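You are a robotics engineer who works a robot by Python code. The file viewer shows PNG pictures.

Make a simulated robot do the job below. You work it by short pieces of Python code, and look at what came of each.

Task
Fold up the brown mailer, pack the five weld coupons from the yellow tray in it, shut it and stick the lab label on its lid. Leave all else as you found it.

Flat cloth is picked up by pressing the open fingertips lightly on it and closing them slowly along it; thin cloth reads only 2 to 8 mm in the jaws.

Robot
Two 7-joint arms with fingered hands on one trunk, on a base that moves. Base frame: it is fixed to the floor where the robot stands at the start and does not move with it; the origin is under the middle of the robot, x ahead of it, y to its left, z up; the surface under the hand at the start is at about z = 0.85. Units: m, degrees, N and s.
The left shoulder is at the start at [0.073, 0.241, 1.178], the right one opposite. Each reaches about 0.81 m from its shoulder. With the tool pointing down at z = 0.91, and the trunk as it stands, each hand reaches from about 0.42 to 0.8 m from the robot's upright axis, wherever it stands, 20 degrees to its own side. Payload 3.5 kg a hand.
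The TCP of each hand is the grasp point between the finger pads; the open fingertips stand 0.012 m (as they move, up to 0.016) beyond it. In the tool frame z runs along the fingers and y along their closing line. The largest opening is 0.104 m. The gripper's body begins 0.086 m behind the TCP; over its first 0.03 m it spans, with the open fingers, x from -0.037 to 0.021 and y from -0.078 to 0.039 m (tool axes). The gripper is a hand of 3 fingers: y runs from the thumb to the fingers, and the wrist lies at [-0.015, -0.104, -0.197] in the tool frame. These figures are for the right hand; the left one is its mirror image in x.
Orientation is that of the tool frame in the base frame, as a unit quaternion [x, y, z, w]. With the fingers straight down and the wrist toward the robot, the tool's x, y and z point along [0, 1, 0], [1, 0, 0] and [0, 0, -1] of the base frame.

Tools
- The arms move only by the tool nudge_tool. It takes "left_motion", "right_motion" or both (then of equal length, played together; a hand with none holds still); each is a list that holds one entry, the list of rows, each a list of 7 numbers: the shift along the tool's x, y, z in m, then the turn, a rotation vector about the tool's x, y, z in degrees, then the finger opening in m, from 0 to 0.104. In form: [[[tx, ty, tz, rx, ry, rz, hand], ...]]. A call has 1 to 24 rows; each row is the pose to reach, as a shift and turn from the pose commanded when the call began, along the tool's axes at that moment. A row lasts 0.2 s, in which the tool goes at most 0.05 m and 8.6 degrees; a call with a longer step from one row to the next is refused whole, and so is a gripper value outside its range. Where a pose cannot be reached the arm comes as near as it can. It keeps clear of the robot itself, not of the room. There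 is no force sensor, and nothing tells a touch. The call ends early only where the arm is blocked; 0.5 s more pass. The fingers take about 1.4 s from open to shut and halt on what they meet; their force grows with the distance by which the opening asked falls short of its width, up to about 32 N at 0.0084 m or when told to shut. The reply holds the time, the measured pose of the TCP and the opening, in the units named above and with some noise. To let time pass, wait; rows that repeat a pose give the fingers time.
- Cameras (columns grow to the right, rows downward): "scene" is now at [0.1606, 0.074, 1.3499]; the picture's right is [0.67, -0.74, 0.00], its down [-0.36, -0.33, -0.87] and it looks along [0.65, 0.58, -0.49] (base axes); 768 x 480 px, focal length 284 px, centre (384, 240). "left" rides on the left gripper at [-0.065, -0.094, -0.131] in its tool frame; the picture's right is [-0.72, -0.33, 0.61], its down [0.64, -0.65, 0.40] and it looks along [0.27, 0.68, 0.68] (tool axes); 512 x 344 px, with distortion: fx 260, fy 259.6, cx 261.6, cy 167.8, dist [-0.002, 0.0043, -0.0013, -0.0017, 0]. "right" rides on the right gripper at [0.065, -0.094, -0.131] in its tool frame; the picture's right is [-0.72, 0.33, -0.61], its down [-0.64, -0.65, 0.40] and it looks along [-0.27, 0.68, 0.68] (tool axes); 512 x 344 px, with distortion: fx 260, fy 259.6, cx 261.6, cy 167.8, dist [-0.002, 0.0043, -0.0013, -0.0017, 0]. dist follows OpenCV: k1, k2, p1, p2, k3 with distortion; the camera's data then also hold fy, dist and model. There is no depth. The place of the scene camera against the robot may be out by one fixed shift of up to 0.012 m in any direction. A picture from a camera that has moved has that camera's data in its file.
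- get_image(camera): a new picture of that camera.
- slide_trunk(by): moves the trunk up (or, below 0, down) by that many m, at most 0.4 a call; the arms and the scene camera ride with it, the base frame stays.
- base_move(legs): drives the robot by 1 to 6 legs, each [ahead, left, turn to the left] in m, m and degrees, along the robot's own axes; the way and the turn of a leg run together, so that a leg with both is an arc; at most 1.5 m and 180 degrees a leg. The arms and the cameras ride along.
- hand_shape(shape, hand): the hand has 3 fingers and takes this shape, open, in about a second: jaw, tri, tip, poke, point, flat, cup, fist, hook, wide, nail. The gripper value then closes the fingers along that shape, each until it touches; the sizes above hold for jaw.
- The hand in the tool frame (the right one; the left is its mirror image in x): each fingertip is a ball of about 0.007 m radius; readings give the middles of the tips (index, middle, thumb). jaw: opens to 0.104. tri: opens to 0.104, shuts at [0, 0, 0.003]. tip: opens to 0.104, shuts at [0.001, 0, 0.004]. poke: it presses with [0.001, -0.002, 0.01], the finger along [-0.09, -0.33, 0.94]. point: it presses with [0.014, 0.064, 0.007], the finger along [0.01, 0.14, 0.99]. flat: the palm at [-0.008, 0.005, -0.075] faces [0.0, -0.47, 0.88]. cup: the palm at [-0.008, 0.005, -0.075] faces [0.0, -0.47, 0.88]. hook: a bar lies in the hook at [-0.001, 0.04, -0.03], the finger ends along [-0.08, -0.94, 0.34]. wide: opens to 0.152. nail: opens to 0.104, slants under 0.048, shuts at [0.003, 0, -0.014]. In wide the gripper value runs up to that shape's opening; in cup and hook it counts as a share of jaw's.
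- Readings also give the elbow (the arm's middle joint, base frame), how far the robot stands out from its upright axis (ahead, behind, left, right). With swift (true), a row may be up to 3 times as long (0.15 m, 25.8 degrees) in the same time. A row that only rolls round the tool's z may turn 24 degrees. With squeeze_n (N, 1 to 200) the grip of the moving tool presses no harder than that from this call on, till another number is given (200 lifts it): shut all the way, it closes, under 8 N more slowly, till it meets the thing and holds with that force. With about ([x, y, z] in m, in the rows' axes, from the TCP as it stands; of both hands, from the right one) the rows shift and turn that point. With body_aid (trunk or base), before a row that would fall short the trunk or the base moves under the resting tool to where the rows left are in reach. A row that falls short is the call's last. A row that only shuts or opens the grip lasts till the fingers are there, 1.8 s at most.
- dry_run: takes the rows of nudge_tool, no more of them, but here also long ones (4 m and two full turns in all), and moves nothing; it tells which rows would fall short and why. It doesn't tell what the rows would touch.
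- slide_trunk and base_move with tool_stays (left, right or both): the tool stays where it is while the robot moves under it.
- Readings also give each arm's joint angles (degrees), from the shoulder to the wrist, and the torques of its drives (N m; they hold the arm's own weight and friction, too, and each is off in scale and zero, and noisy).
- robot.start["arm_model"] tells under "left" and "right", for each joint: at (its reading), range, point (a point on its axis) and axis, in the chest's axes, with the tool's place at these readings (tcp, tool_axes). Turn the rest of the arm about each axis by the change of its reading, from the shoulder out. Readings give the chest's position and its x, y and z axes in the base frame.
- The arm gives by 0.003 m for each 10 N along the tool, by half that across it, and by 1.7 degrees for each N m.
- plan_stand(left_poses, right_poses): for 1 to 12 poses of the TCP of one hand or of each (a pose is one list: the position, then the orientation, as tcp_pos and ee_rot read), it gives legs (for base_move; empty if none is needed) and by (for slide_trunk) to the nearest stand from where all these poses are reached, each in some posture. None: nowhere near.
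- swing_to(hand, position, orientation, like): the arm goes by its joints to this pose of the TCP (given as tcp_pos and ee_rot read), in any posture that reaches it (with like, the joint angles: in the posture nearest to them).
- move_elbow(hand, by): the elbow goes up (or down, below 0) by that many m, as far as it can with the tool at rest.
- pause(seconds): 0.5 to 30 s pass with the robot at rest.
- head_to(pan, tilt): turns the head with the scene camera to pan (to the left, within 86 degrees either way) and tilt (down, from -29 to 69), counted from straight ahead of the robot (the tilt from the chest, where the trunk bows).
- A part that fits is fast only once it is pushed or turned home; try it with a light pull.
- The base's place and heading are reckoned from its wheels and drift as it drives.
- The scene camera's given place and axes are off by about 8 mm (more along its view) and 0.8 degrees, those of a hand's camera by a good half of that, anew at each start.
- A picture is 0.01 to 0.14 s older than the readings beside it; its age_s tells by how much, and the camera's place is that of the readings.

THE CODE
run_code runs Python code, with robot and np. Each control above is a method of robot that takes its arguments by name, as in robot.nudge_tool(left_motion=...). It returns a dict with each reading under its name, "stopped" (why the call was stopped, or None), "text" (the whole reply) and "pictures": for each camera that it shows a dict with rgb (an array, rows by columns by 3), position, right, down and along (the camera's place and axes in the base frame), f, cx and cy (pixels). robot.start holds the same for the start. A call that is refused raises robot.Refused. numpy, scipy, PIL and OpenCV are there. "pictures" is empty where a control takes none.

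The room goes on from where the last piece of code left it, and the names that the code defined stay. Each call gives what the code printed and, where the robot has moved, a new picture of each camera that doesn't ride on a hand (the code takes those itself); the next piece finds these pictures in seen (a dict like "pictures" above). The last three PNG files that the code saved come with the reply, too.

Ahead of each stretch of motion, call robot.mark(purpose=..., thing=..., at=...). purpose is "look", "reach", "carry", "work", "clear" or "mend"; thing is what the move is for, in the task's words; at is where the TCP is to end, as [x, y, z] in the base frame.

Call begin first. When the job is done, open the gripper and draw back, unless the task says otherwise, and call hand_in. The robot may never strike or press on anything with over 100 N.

Request:
begin()

```text
The code runs in /workdir/runs/start0.
clock: 0.0
left_tcp_pos: [0.3429, 0.4187, 1.0771]
left_ee_rot: [0.707, 0.707, 0.001, -0.001]
left_gripper_width: 0.1037
left_shape: jaw
left_fingertips: [[-0.0059, 0.0584, 0.0027], [0.0115, 0.059, 0.0035], [-0.0004, -0.0591, 0.0022]]
left_joint angles: [-4.0, 65.2, 54.7, 136.0, 80.6, -103.0, 25.1]
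left_joint torques: [2.98, 9.77, 3.8, -0.4, -0.26, 0.54, 0.03]
left_elbow: [0.0675, 0.5222, 1.071]
right_tcp_pos: [0.472, 0.0291, 1.2273]
right_ee_rot: [0.707, 0.707, 0.0, 0.0]
right_gripper_width: 0.1039
right_shape: jaw
right_fingertips: [[0.006, 0.0576, 0.0032], [-0.0113, 0.0591, 0.0043], [0.0001, -0.0588, 0.0015]]
right_joint angles: [121.3, 4.8, -68.4, 87.2, -106.0, 109.0, -103.0]
right_joint torques: [8.88, 1.51, 5.47, -2.2, -0.44, -0.31, 0.1]
right_elbow: [0.3495, -0.241, 1.3064]
trunk travel left (down, up): [-0.275, 0.479]
robot x, y, heading: [0.0004, 0.0013, -0.0]
stands out: [0.548, 0.24, 0.594, 0.306]
chest position: [0.054, -0.0001, 1.181]
chest axes: [[0.989, 0.0, -0.1482], [0.0, 1.0, 0.0], [0.1482, 0.0, 0.989]]
head pan, tilt: [42.1, 29.4]
at 0 s; pictures: scene
```

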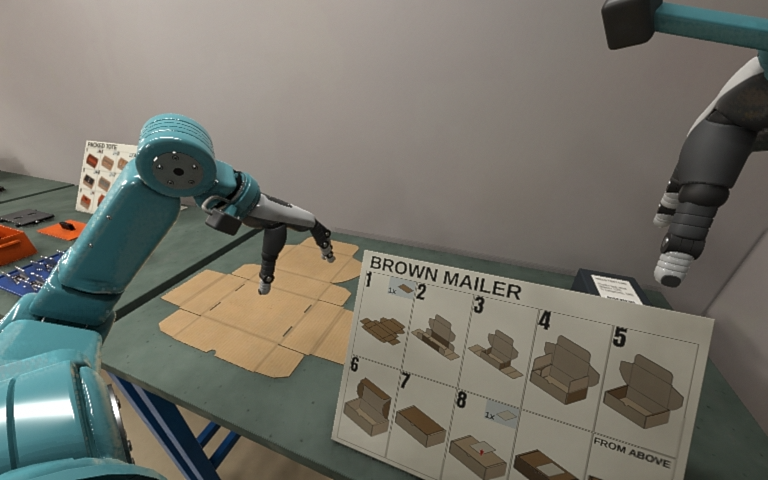

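```python
import numpy as np, json, os
from PIL import Image
s=robot.start
for k,v in s.items():
    if k not in('pictures',): print(k, str(v)[:1500])
print(s['pictures'].keys())
for k,p in s['pictures'].items():
    print(k,{a:b for a,b in p.items() if a!='rgb'})
p=s['pictures']['scene']
Image.fromarray(p['rgb']).crop((320,230,730,480)).resize((1640,1000),Image.LANCZOS).save('a.png')
for c in ['left','right']:
    r=robot.get_image(camera=c)
    q=r['pictures'][c]
    print({a:b for a,b in q.items() if a!='rgb'})
    Image.fromarray(q['rgb']).resize((1024,688),Image.LANCZOS).save(c+'.png')
```

```text
stopped None
text clock: 0.0
left_tcp_pos: [0.3429, 0.4187, 1.0771]
left_ee_rot: [0.707, 0.707, 0.001, -0.001]
left_gripper_width: 0.1037
left_shape: jaw
left_fingertips: [[-0.0059, 0.0584, 0.0027], [0.0115, 0.059, 0.0035], [-0.0004, -0.0591, 0.0022]]
left_joint angles: [-4.0, 65.2, 54.7, 136.0, 80.6, -103.0, 25.1]
left_joint torques: [2.98, 9.77, 3.8, -0.4, -0.26, 0.54, 0.03]
left_elbow: [0.0675, 0.5222, 1.071]
right_tcp_pos: [0.472, 0.0291, 1.2273]
right_ee_rot: [0.707, 0.707, 0.0, 0.0]
right_gripper_width: 0.1039
right_shape: jaw
right_fingertips: [[0.006, 0.0576, 0.0032], [-0.0113, 0.0591, 0.0043], [0.0001, -0.0588, 0.0015]]
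right_joint angles: [121.3, 4.8, -68.4, 87.2, -106.0, 109.0, -103.0]
right_joint torques: [8.88, 1.51, 5.47, -2.2, -0.44, -0.31, 0.1]
right_elbow: [0.3495, -0.241, 1.3064]
trunk travel left (down, up): [-0.275, 0.479]
robot x, y, heading: [0.0004, 0.0013, -0.0]
stands out: [0.548, 0.24, 0.594, 0.306]
chest position: [0.054, -0.0001, 1.181]
chest axes: [[0.989, 0.0, -0.1482], [0.0, 1.0, 0.0], [0.1482, 0.0, 0.989]]
head pan, tilt: [42.1, 29.4]
clock 0.0
left_tcp_pos [0.3429, 0.4187, 1.0771]
left_ee_rot [0.707, 0.707, 0.001, -0.001]
left_gripper_width 0.1037
left_shape jaw
left_fingertips [[-0.0059, 0.0584, 0.0027], [0.0115, 0.059, 0.0035], [-0.0004, -0.0591, 0.0022]]
left_joint angles [-4.0, 65.2, 54.7, 136.0, 80.6, -103.0, 25.1]
left_joint torques [2.98, 9.77, 3.8, -0.4, -0.26, 0.54, 0.03]
left_elbow [0.0675, 0.5222, 1.071]
right_tcp_pos [0.472, 0.0291, 1.2273]
right_ee_rot [0.707, 0.707, 0.0, 0.0]
right_gripper_width 0.1039
right_shape jaw
right_fingertips [[0.006, 0.0576, 0.0032], [-0.0113, 0.0591, 0.0043], [0.0001, -0.0588, 0.0015]]
right_joint angles [121.3, 4.8, -68.4, 87.2, -106.0, 109.0, -103.0]
right_joint torques [8.88, 1.51, 5.47, -2.2, -0.44, -0.31, 0.1]
right_elbow [0.3495, -0.241, 1.3064]
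trunk travel left (down, up) [-0.275, 0.479]
robot x, y, heading [0.0004, 0.0013, -0.0]
stands out [0.548, 0.24, 0.594, 0.306]
chest position [0.054, -0.0001, 1.181]
chest axes [[0.989, 0.0, -0.1482], [0.0, 1.0, 0.0], [0.1482, 0.0, 0.989]]
head pan, tilt [42.1, 29.4]
arm_model {'left': {'at': [-3.99, 65.18, 54.73, 135.95, 80.59, -103.01, 25.15], 'range': [[-66.0, 170.0], [-23.0, 147.0], [-147.0, 147.0], [2.0, 144.0], [-164.0, 164.0], [-115.0, 115.0], [-172.0, 172.0]], 'point': [[0.02, 0.1735, 0.0], [0.02, 0.2405, 0.0], [0.0174, 0.3226, -0.0379], [0.0292, 0.5241, -0.1062], [0.0823, 0.5124, -0.03], [0.1689, 0.434, 0.119], [0.2082, 0.434, 0.0804]], 'axis': [[0.0, -1.0, 0.0], [0.9976, 0.0, -0.0695], [0.0292, -0.9076, 0.4188], [0.778, -0.2424, -0.5796], [-0.4573, 0.414, -0.7871], [-0.2978, -0.9052, -0.3032], [-0.7135, 0.0001, 0.7007]], 'slides': [False, False, False, False, False, False, False], 'tcp': [0.3014, 0.4189, -0.0606], 'tool_axes': [[0.0001, 1.0, 0.0], [0.989, -0.0001, 0.1481], [0.1481, 0.0, -0.989]]}, 'right': {'at': [121.32, 4.83, -68.41, 87.21, -106.0, 108.99, -103.01], 'range': [[-66.0, 170.0], [-23.0, 147.0], [-147.0, 147.0], [2.0, 144.0], [-164.0, 164.0], [-115.0, 115.0], [-172.0, 172.0]], 'point': [[0.02, -0.1735, 0.0], [0.02, -0.2405, 0.0], [0.097, -0.2481, 0.0469], [0.2732, -0.2393, 0.1664], [0.2904, -0.1609, 0.2146], [0.2747, 0.0135, 0.2865], [0.3139, 0.0135, 0.248]], 'axis': [[0.0, -1.0, 0.0], [0.5198, 0.0, -0.8543], [0.8513, -0.0841, 0.5179], [-0.5098, -0.3666, 0.7783], [-0.0829, 0.9214, 0.3798], [-0.6827, 0.2251, -0.6952], [0.7135, -0.0002, -0.7007]], 'slides': [False, False, False, False, False, False, False], 'tcp': [0.4072, 0.0286, 0.1069], 'tool_axes': [[0.0001, 1.0, -0.0001], [0.989, -0.0001, 0.1481], [0.1481, -0.0001, -0.989
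dict_keys(['scene', 'right', 'left'])
scene {'position': array([0.1606, 0.074 , 1.3499]), 'right': array([ 0.6704, -0.742 ,  0.    ]), 'down': array([-0.3645, -0.3293, -0.871 ]), 'along': array([ 0.6463,  0.5839, -0.4913]), 'f': 283.9, 'cx': 384.0, 'cy': 240.0, 'age_s': 0.043}
right {'position': array([0.3774, 0.0929, 1.3578]), 'right': array([ 0.3259, -0.719 ,  0.6138]), 'down': array([-0.6538, -0.6404, -0.4031]), 'along': array([ 0.683 , -0.2699, -0.6788]), 'f': 260.0, 'cx': 261.6, 'cy': 167.8, 'fy': 259.6, 'dist': array([-0.002 ,  0.0043, -0.0013, -0.0017,  0.    ]), 'model': 'radial', 'age_s': 0.035}
left {'position': array([0.248 , 0.354 , 1.2073]), 'right': array([-0.3257, -0.7191, -0.6138]), 'down': array([-0.6527,  0.6407, -0.4043]), 'along': array([ 0.684 ,  0.2689, -0.6781]), 'f': 260.0, 'cx': 261.6, 'cy': 167.8, 'fy': 259.6, 'dist': array([-0.002 ,  0.0043, -0.0013, -0.0017,  0.    ]), 'model': 'radial', 'age_s': 0.051}
{'position': array([0.248 , 0.354 , 1.2073]), 'right': array([-0.3257, -0.7191, -0.6138]), 'down': array([-0.6527,  0.6407, -0.4043]), 'along': array([ 0.684 ,  0.2689, -0.6781]), 'f': 260.0, 'cx': 261.6, 'cy': 167.8, 'fy': 259.6, 'dist': array([-0.002 ,  0.0043, -0.0013, -0.0017,  0.    ]), 'model': 'radial', 'age_s': 0.051}
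{'position': array([0.3774, 0.0929, 1.3578]), 'right': array([ 0.3259, -0.719 ,  0.6138]), 'down': array([-0.6538, -0.6404, -0.4031]), 'along': array([ 0.683 , -0.2699, -0.6788]), 'f': 260.0, 'cx': 261.6, 'cy': 167.8, 'fy': 259.6, 'dist': array([-0.002 ,  0.0043, -0.0013, -0.0017,  0.    ]), 'model': 'radial', 'age_s': 0.035}
at 0 s; pictures: a.png, left.png, right.png
```

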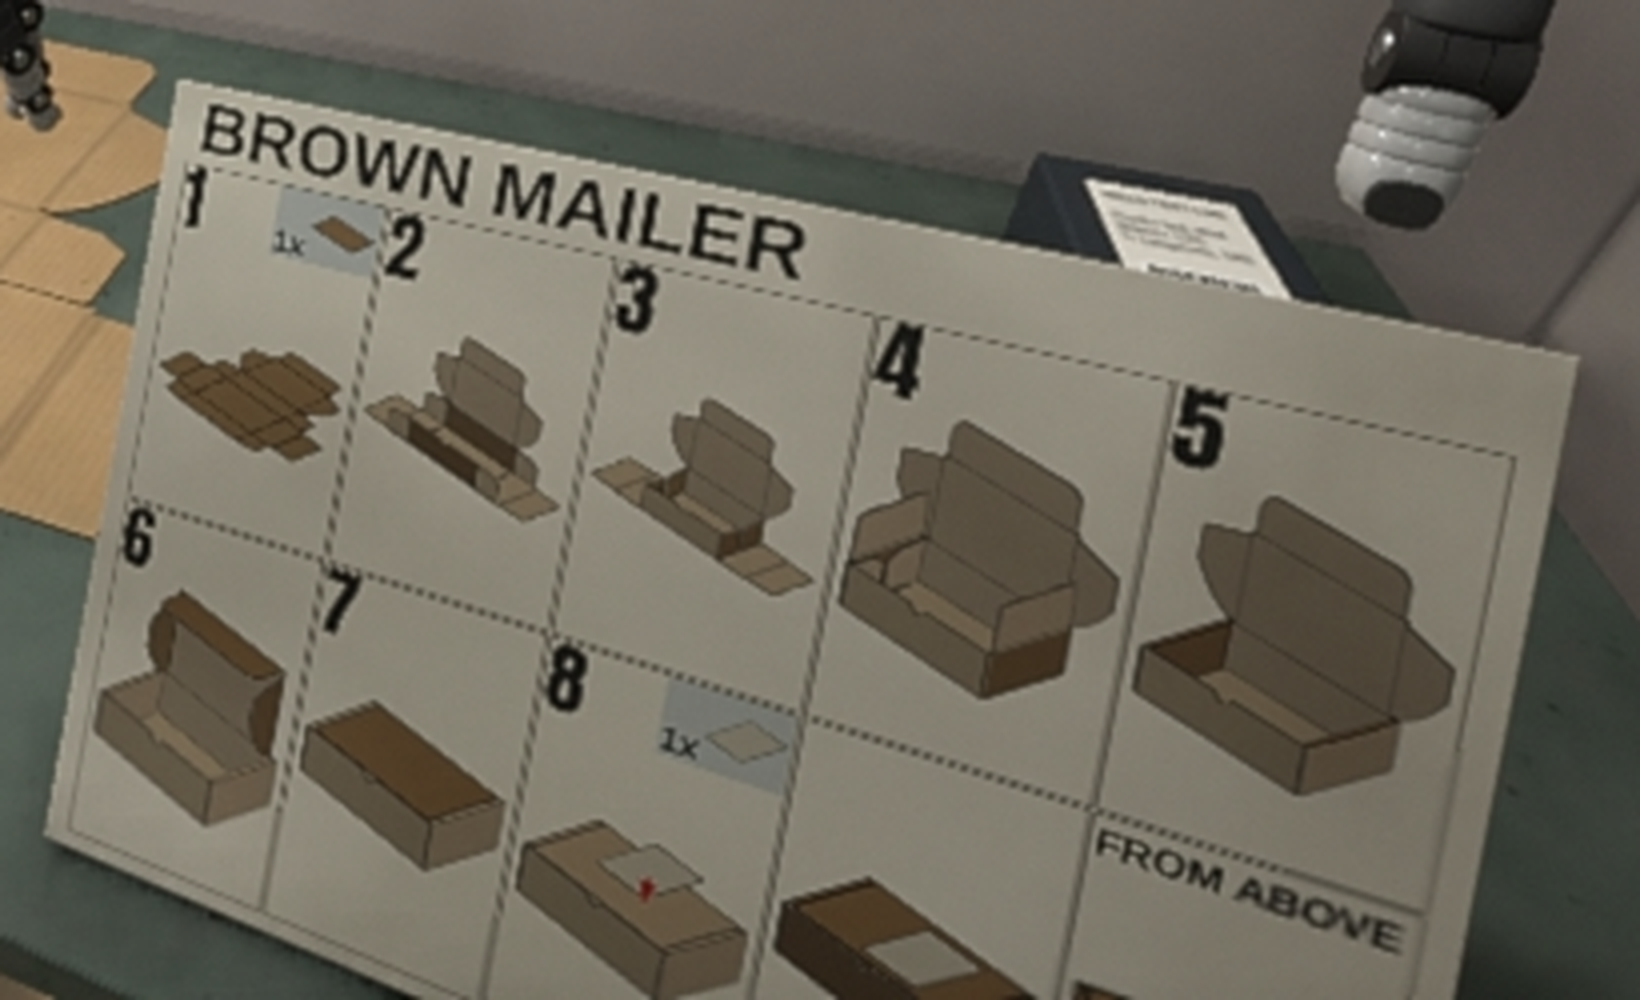

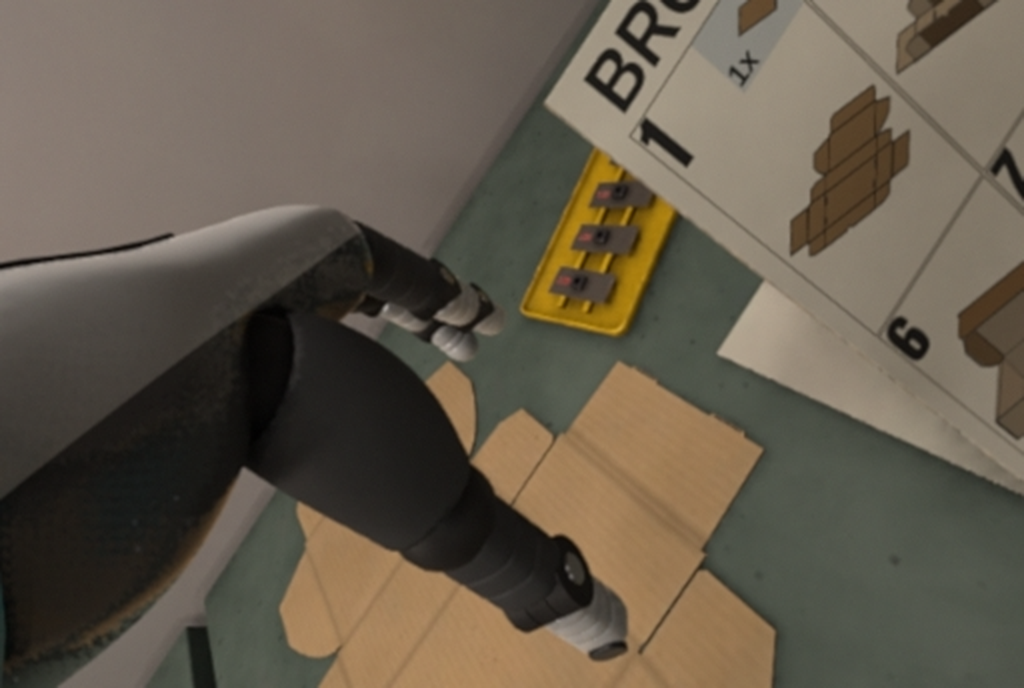

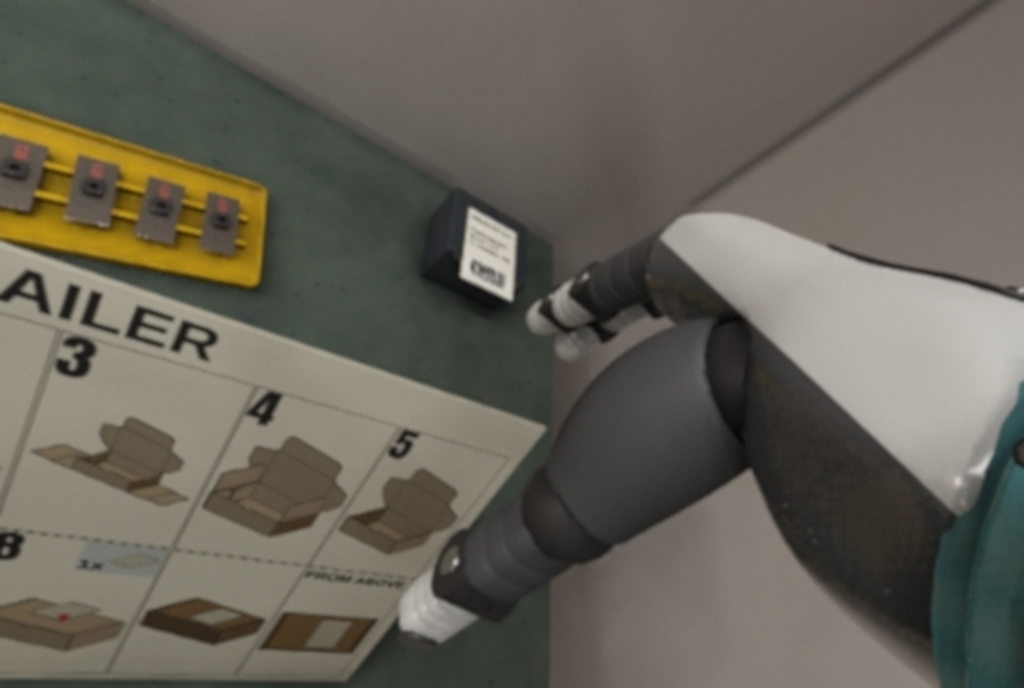

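```python
import cv2
from scipy.spatial.transform import Rotation as R
from PIL import ImageDraw
def proj(p,P):
    P=np.asarray(P,float); d=P-np.asarray(p['position'])
    x=d@np.asarray(p['right']); y=d@np.asarray(p['down']); z=d@np.asarray(p['along'])
    z=np.where(z>1e-4,z,np.nan)
    a=x/z;b=y/z
    if 'dist' in p:
        k1,k2,p1,p2,k3=p['dist']; r2=a*a+b*b; rr=1+k1*r2+k2*r2**2+k3*r2**3
        a,b=a*rr+2*p1*a*b+p2*(r2+2*a*a), b*rr+p1*(r2+2*b*b)+2*p2*a*b
    return np.stack([p['cx']+p['f']*a,p['cy']+p.get('fy',p['f'])*b],-1)
def ray(p,u,v):
    a=(u-p['cx'])/p['f']; b=(v-p['cy'])/p.get('fy',p['f'])
    if 'dist' in p:
        a0,b0=a,b
        k1,k2,p1,p2,k3=p['dist']
        for i in range(5):
            r2=a*a+b*b; rr=1+k1*r2+k2*r2**2+k3*r2**3
            a,b=(a0-2*p1*a*b-p2*(r2+2*a*a))/rr,(b0-p1*(r2+2*b*b)-2*p2*a*b)/rr
    d=a*np.asarray(p['right'])+b*np.asarray(p['down'])+np.asarray(p['along'])
    return np.asarray(p['position']),d/np.linalg.norm(d)
def onz(p,u,v,z=0.85):
    o,d=ray(p,u,v); return o+d*(z-o[2])/d[2]
def tri(*obs):
    A=np.zeros((3,3));b=np.zeros(3); rs=[]
    for p,u,v in obs:
        o,d=ray(p,u,v); M=np.eye(3)-np.outer(d,d); A+=M;b+=M@o; rs.append((o,M))
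    X=np.linalg.solve(A,b)
    return X,[round(float(np.linalg.norm(M@(X-o))),4) for o,M in rs]
def ortho(p,x0,x1,y0,y1,z=0.85,res=0.001,grid=0.05,name=None):
    xs=np.arange(x1,x0,-res); ys=np.arange(y1,y0,-res)
    X,Y=np.meshgrid(xs,ys,indexing='ij')
    uv=proj(p,np.stack([X,Y,np.full_like(X,z)],-1)); uv=np.nan_to_num(uv,nan=-100).astype(np.float32)
    im=cv2.remap(p['rgb'],uv[...,0]-0.5*HALF,uv[...,1]-0.5*HALF,cv2.INTER_CUBIC)
    im=Image.fromarray(im); d=ImageDraw.Draw(im,'RGBA')
    if grid:
        for x in np.arange(np.ceil(x0/grid)*grid,x1,grid):
            r=(x1-x)/res; d.line([(0,r),(im.width,r)],fill=(0,255,255,60)); d.text((2,r),f'{x:.2f}',fill=(255,255,0,255))
        for y in np.arange(np.ceil(y0/grid)*grid,y1,grid):
            c=(y1-y)/res; d.line([(c,0),(c,im.height)],fill=(0,255,255,60)); d.text((c+2,2),f'{y:.2f}',fill=(255,255,0,255))
    if name: im.save(name)
    return im
HALF=1
def crop(p,u0,v0,u1,v1,name,s=None,grid=0,gain=1.0):
    s=s or min(1400/(u1-u0),1000/(v1-v0))
    a=p['rgb'] if gain==1 else np.clip(p['rgb']*gain,0,255).astype(np.uint8)
    im=Image.fromarray(a).crop((u0,v0,u1,v1)).resize((int((u1-u0)*s),int((v1-v0)*s)),Image.BICUBIC)
    if grid:
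        d=ImageDraw.Draw(im,'RGBA')
        for u in range(-(-u0//grid)*grid,u1,grid):
            d.line([((u-u0)*s,0),((u-u0)*s,im.height)],fill=(0,255,255,50)); d.text(((u-u0)*s+2,2),str(u),fill=(255,255,0,255))
        for v in range(-(-v0//grid)*grid,v1,grid):
            d.line([(0,(v-v0)*s),(im.width,(v-v0)*s)],fill=(0,255,255,50)); d.text((2,(v-v0)*s+2),str(v),fill=(255,255,0,255))
    if name: im.save(name)
    return im
S0=robot.start['pictures']
ortho(S0['scene'],0.2,1.1,-0.3,1.3,res=0.0011,name='a.png')
ortho(S0['left'],0.2,1.1,-0.3,1.3,res=0.0011,name='b.png')
ortho(S0['right'],0.2,1.1,-0.5,1.1,res=0.0011,name='c.png')
print(robot.start['arm_model'])
print([m for m in dir(robot) if not m.startswith('_')])
```

```text
{'left': {'at': [-3.99, 65.18, 54.73, 135.95, 80.59, -103.01, 25.15], 'range': [[-66.0, 170.0], [-23.0, 147.0], [-147.0, 147.0], [2.0, 144.0], [-164.0, 164.0], [-115.0, 115.0], [-172.0, 172.0]], 'point': [[0.02, 0.1735, 0.0], [0.02, 0.2405, 0.0], [0.0174, 0.3226, -0.0379], [0.0292, 0.5241, -0.1062], [0.0823, 0.5124, -0.03], [0.1689, 0.434, 0.119], [0.2082, 0.434, 0.0804]], 'axis': [[0.0, -1.0, 0.0], [0.9976, 0.0, -0.0695], [0.0292, -0.9076, 0.4188], [0.778, -0.2424, -0.5796], [-0.4573, 0.414, -0.7871], [-0.2978, -0.9052, -0.3032], [-0.7135, 0.0001, 0.7007]], 'slides': [False, False, False, False, False, False, False], 'tcp': [0.3014, 0.4189, -0.0606], 'tool_axes': [[0.0001, 1.0, 0.0], [0.989, -0.0001, 0.1481], [0.1481, 0.0, -0.989]]}, 'right': {'at': [121.32, 4.83, -68.41, 87.21, -106.0, 108.99, -103.01], 'range': [[-66.0, 170.0], [-23.0, 147.0], [-147.0, 147.0], [2.0, 144.0], [-164.0, 164.0], [-115.0, 115.0], [-172.0, 172.0]], 'point': [[0.02, -0.1735, 0.0], [0.02, -0.2405, 0.0], [0.097, -0.2481, 0.0469], [0.2732, -0.2393, 0.1664], [0.2904, -0.1609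, 0.2146], [0.2747, 0.0135, 0.2865], [0.3139, 0.0135, 0.248]], 'axis': [[0.0, -1.0, 0.0], [0.5198, 0.0, -0.8543], [0.8513, -0.0841, 0.5179], [-0.5098, -0.3666, 0.7783], [-0.0829, 0.9214, 0.3798], [-0.6827, 0.2251, -0.6952], [0.7135, -0.0002, -0.7007]], 'slides': [False, False, False, False, False, False, False], 'tcp': [0.4072, 0.0286, 0.1069], 'tool_axes': [[0.0001, 1.0, -0.0001], [0.989, -0.0001, 0.1481], [0.1481, -0.0001, -0.989]]}}
['Refused', 'start']
at 0 s; pictures: a.png, b.png, c.png
```

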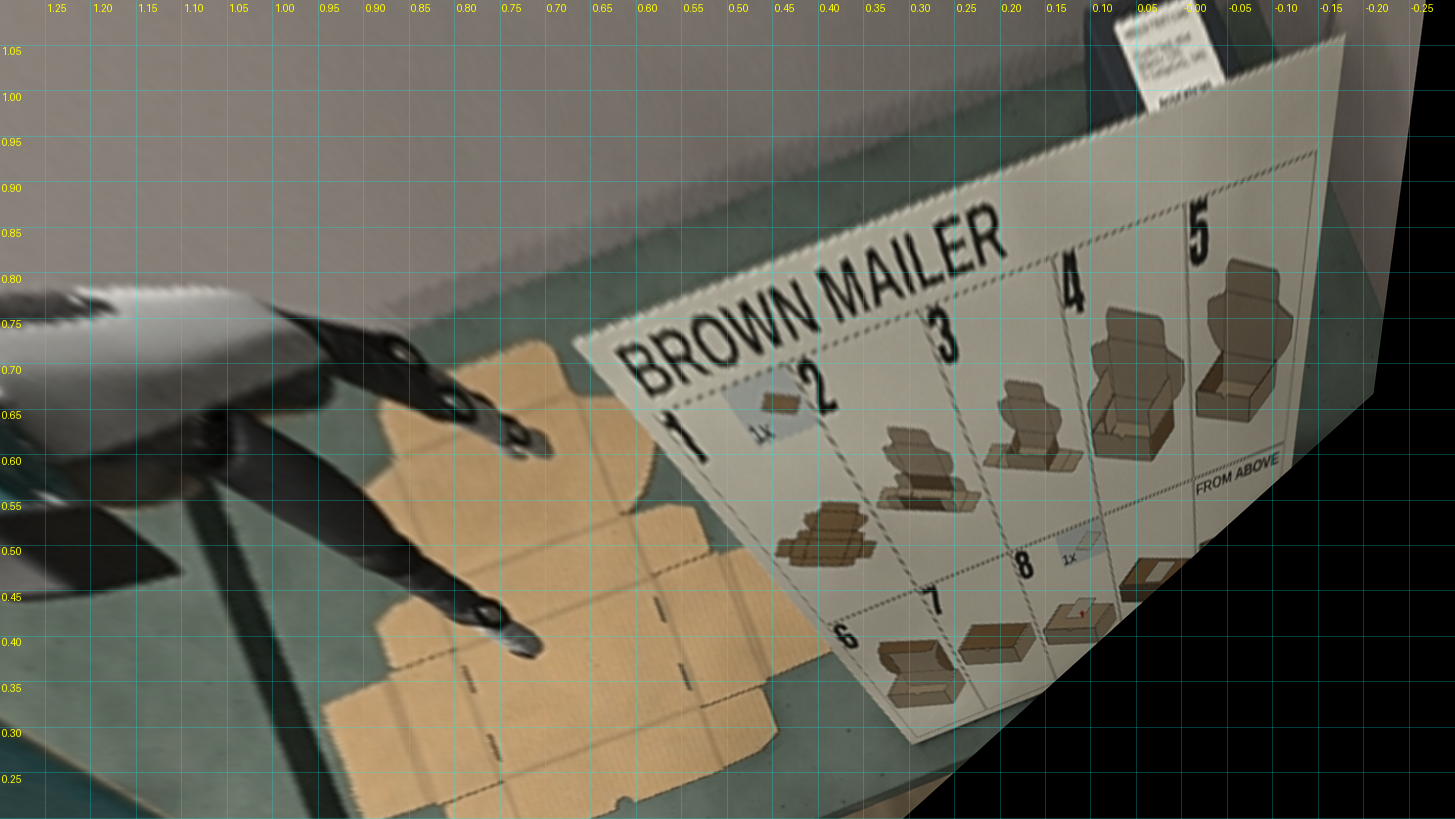

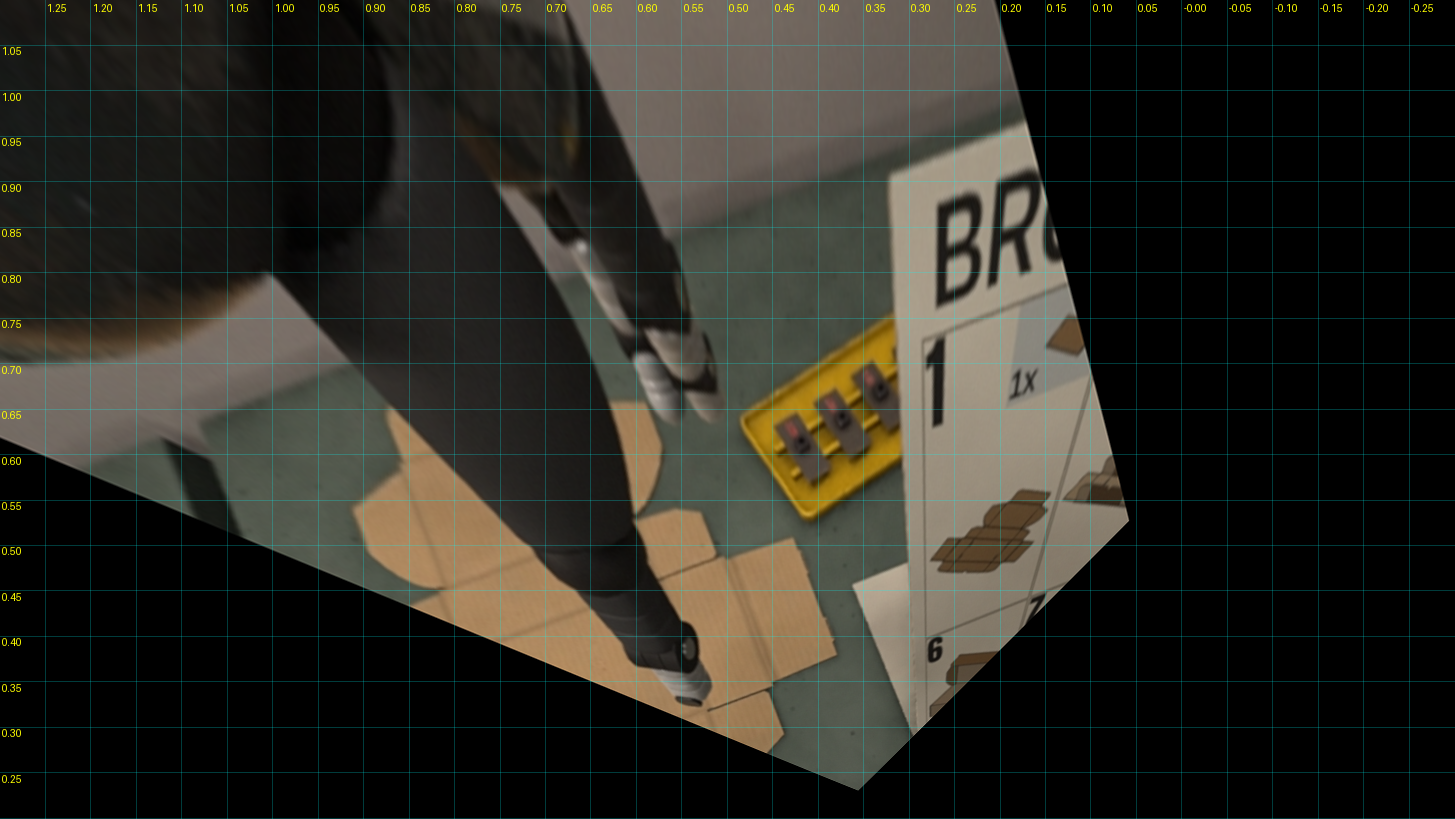

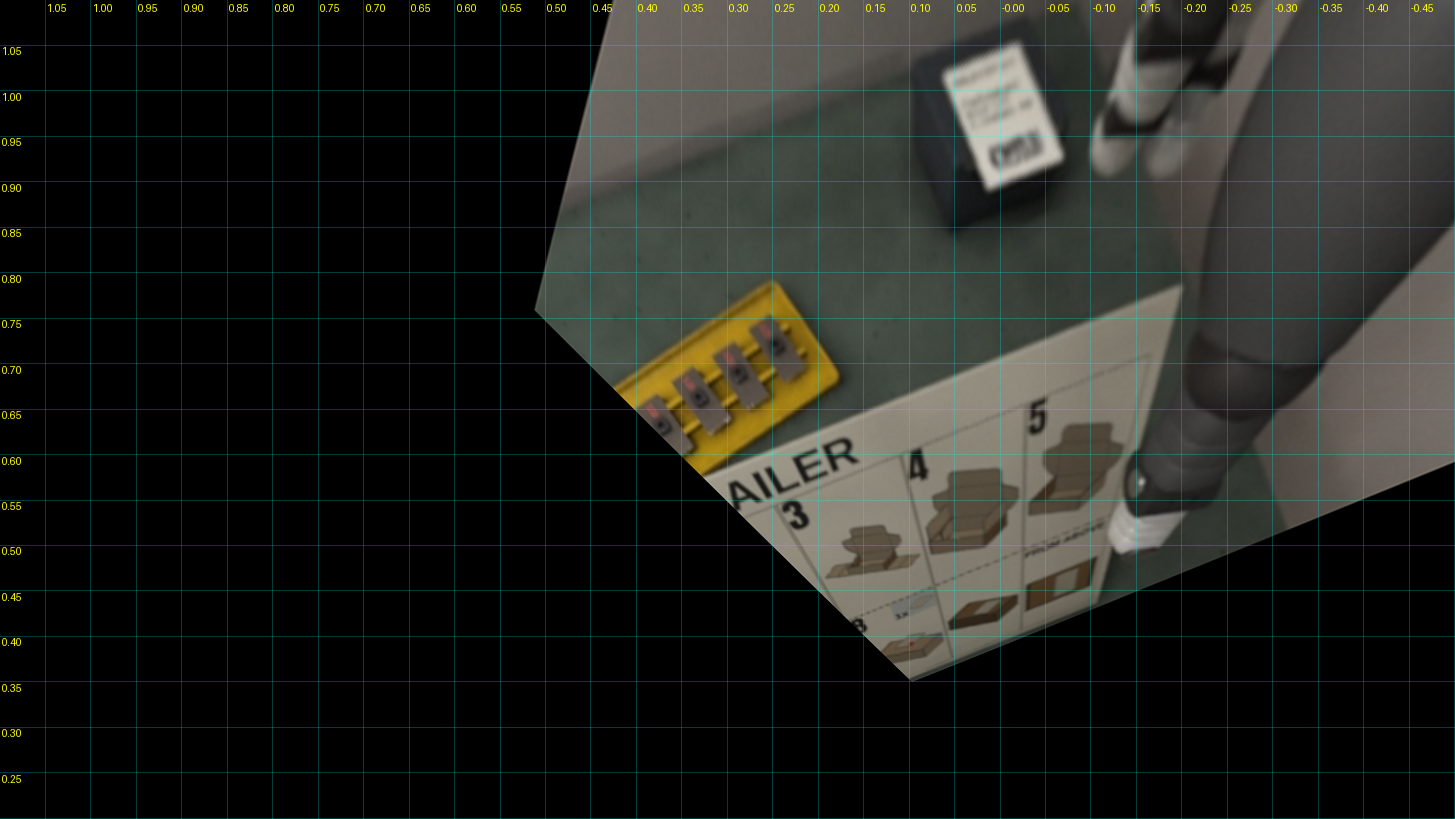

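```python
robot.mark(purpose="look",thing="brown mailer",at=[0.343,0.419,1.077])
r=robot.head_to(pan=70,tilt=48)
print(r['text'])
P1=r['pictures']['scene']
ortho(P1,-0.4,0.9,0.0,1.6,res=0.0013,name='a.png')
```

```text
clock: 1.3
left_tcp_pos: [0.3429, 0.4187, 1.0771]
left_ee_rot: [0.707, 0.707, 0.001, -0.001]
left_gripper_width: 0.1037
left_shape: jaw
left_fingertips: [[-0.0059, 0.0584, 0.0027], [0.0115, 0.059, 0.0035], [-0.0004, -0.0591, 0.0022]]
left_joint angles: [-4.0, 65.2, 54.7, 136.0, 80.6, -103.0, 25.1]
left_joint torques: [3.04, 9.63, 3.81, -0.33, -0.33, 0.51, 0.0]
left_elbow: [0.0675, 0.5222, 1.071]
right_tcp_pos: [0.472, 0.0291, 1.2273]
right_ee_rot: [0.707, 0.707, 0.0, 0.0]
right_gripper_width: 0.1039
right_shape: jaw
right_fingertips: [[0.006, 0.0576, 0.0032], [-0.0113, 0.0591, 0.0043], [0.0001, -0.0588, 0.0015]]
right_joint angles: [121.3, 4.8, -68.4, 87.2, -106.0, 109.0, -103.0]
right_joint torques: [9.15, 1.87, 4.87, -2.04, -0.42, -0.34, 0.05]
right_elbow: [0.3495, -0.241, 1.3064]
trunk travel left (down, up): [-0.275, 0.479]
robot x, y, heading: [0.0004, 0.0013, -0.0]
stands out: [0.548, 0.24, 0.594, 0.306]
chest position: [0.054, -0.0001, 1.181]
chest axes: [[0.989, 0.0, -0.1482], [0.0, 1.0, 0.0], [0.1482, 0.0, 0.989]]
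head pan, tilt: [70.0, 48.0]
Traceback (most recent call last):
  File "code3", line 5, in <module>
    P1=r['pictures']['scene']
       ~~~~~~~~~~~~~^^^^^^^^^
KeyError: 'scene'
at 1 s; pictures: scene
```

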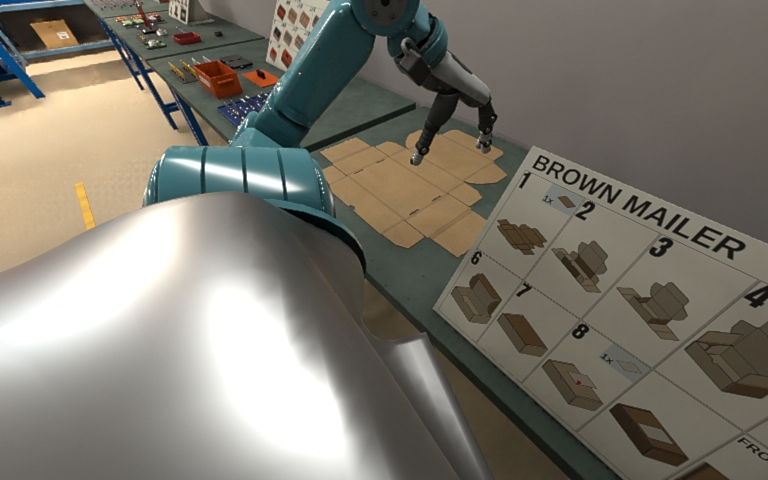

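```python
P1=seen['scene']
print({a:b for a,b in P1.items() if a!='rgb'})
ortho(P1,-0.2,0.9,-0.1,1.4,res=0.0011,name='a.png')
crop(P1,310,110,540,280,'b.png',grid=10)
crop(P1,420,140,768,480,'c.png',gain=1.5)
```

```text
{'position': array([0.1109, 0.0883, 1.3165]), 'right': array([ 0.9399, -0.3414,  0.    ]), 'down': array([-0.2535, -0.6981, -0.6696]), 'along': array([ 0.2286,  0.6293, -0.7428]), 'f': 283.9, 'cx': 384.0, 'cy': 240.0, 'age_s': 0.031}
at 1 s; pictures: a.png, b.png, c.png
```

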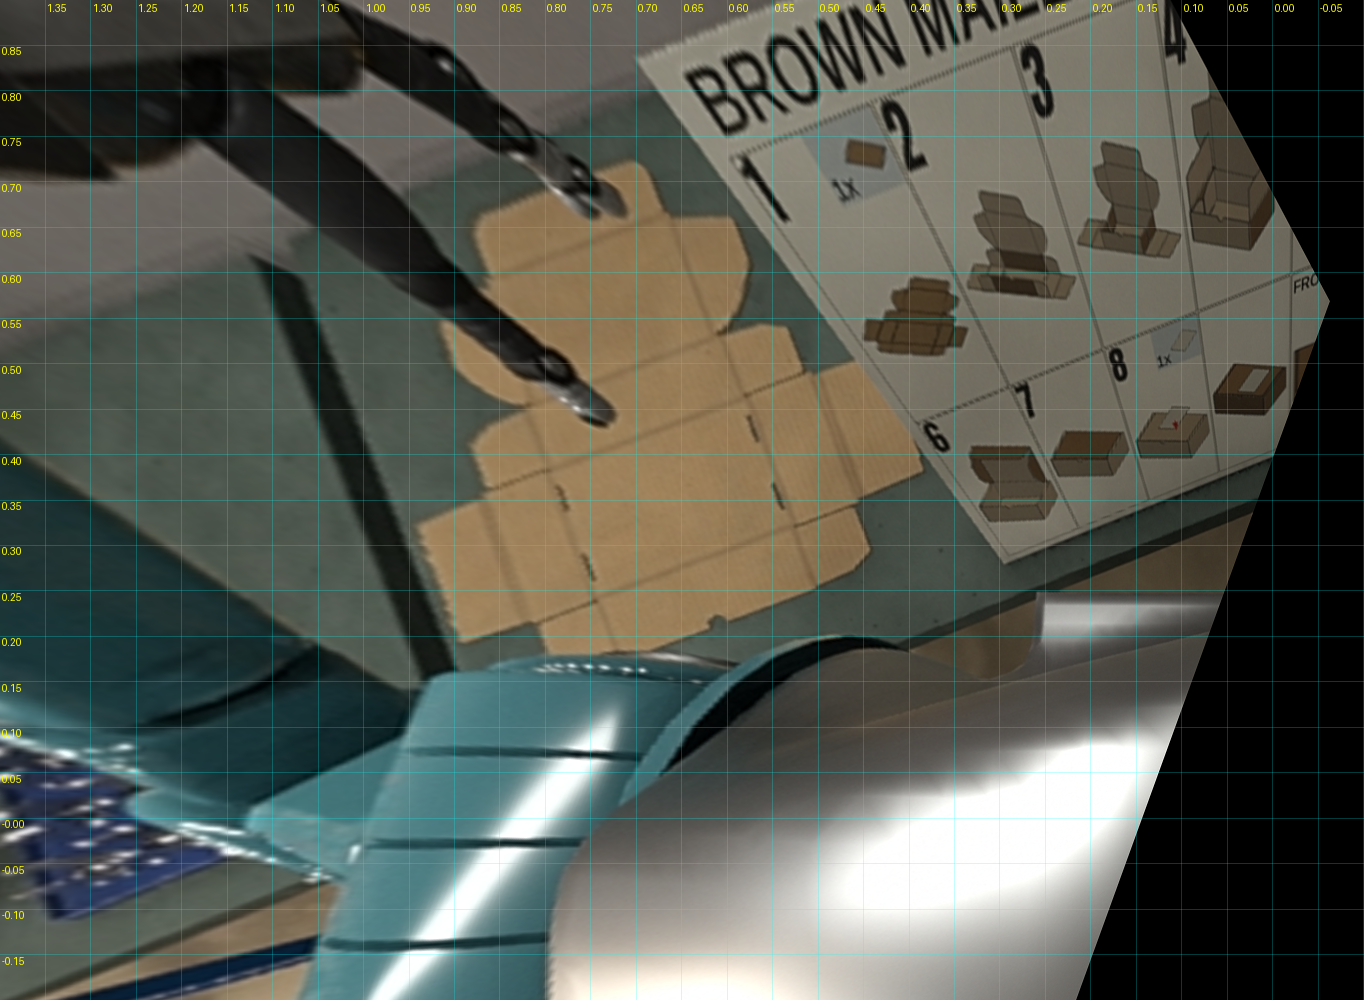

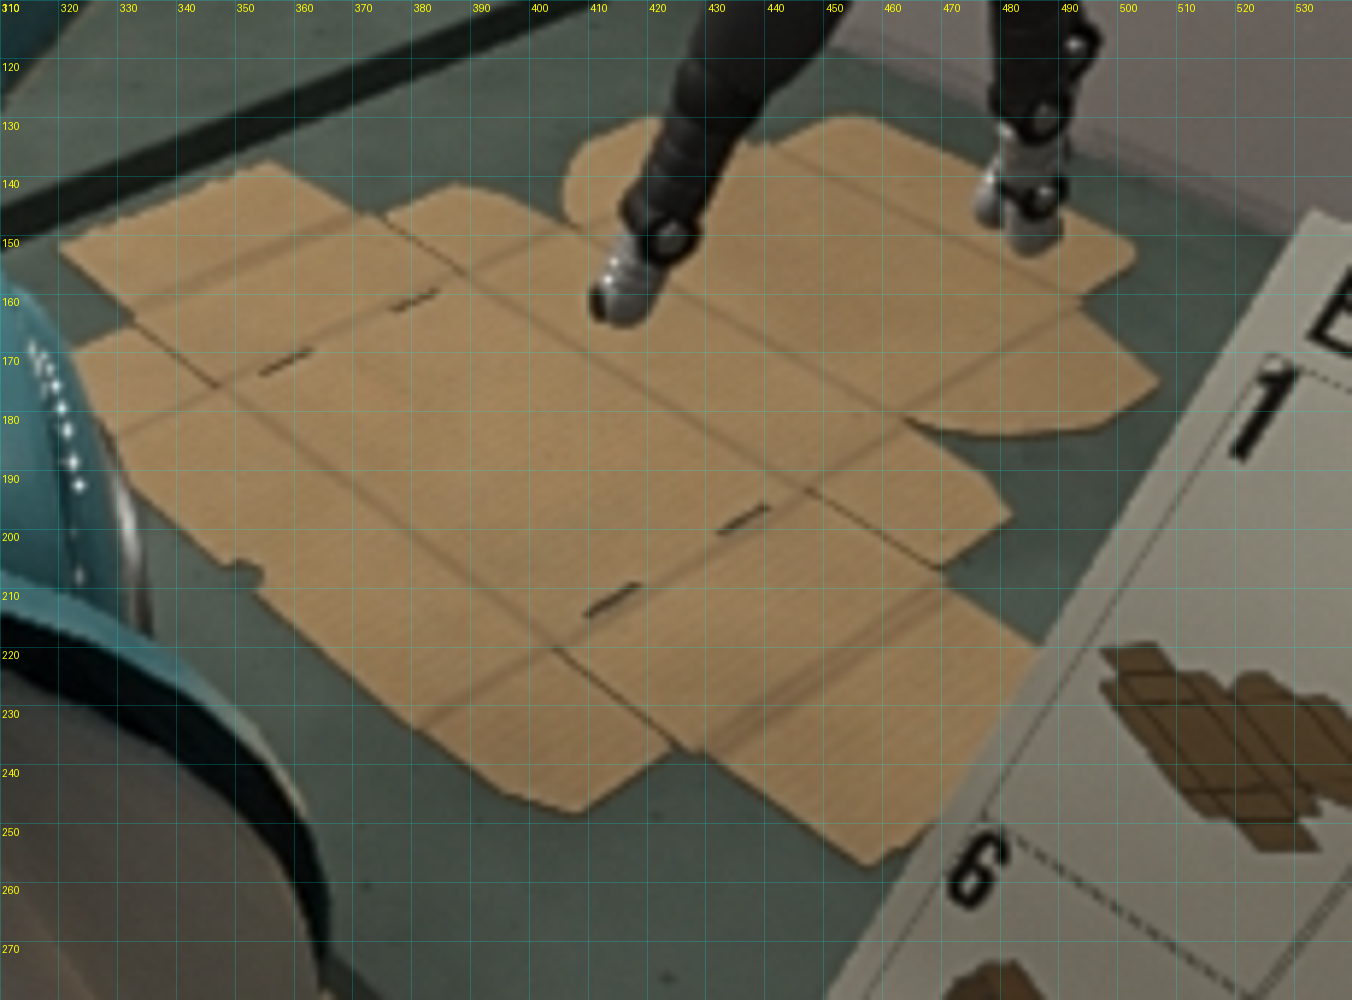

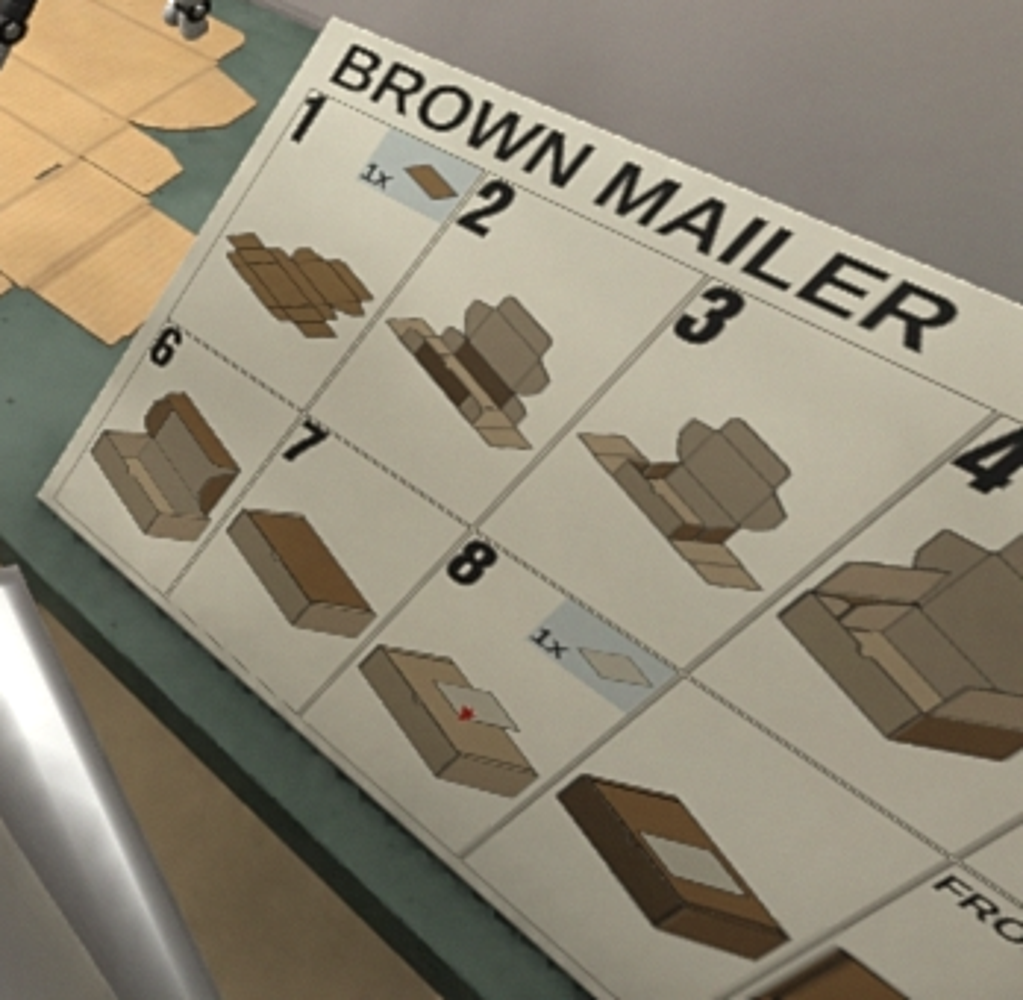

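```python
TL,e=tri((S0['scene'],364.5,250),(S0['left'],273,52),(P1,533,146)); print('TL',TL,e)
TR,e=tri((S0['scene'],714.5,319),(S0['right'],273,213)); print('TR',TR,e)
BL=onz(S0['scene'],331.5,438.5); print('BL',BL,onz(P1,433,308.5))
BR=onz(S0['right'],174,341); print('BR',BR)
def planeview(p,O,U,V,w,h,res,name=None,gain=1):
    a,b=np.meshgrid(np.arange(0,w,res),np.arange(0,h,res))
    P=O+a[...,None]*U+b[...,None]*V
    uv=np.nan_to_num(proj(p,P),nan=-100).astype(np.float32)
    im=cv2.remap(p['rgb'],uv[...,0]-.5,uv[...,1]-.5,cv2.INTER_CUBIC)
    im=Image.fromarray(np.clip(im*gain,0,255).astype(np.uint8))
    if name: im.save(name)
    return im
U=(TR-TL); w=np.linalg.norm(U); U/=w
V=BL-TL; V-=U*(V@U); h=np.linalg.norm(V); V/=h
print(w,h,U,V)
planeview(S0['right'],TL-0.01*U-0.01*V,U,V,w+0.02,h+0.02,0.0003,'a.png',1.6)
planeview(S0['scene'],TL-0.01*U-0.01*V,U,V,w+0.02,h+0.02,0.0003,'b.png',1.6)
crop(S0['right'],50,260,220,344,'c.png',gain=1.8)
```

```text
TL [0.41643952 0.3464282  1.11872081] [0.003, 0.0032, 0.0003]
TR [ 0.56414771 -0.03923298  1.1265742 ] [0.0001, 0.0001]
BL [0.28212138 0.29701869 0.85      ] [0.28094843 0.29563218 0.85      ]
BR [ 0.4374987  -0.10773967  0.85      ]
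0.4130544012690296 0.3043754520815249 [ 0.35759986 -0.93368134  0.01901297] [-0.43305684 -0.18382987 -0.88242187]
at 1 s; pictures: a.png, b.png, c.png
```

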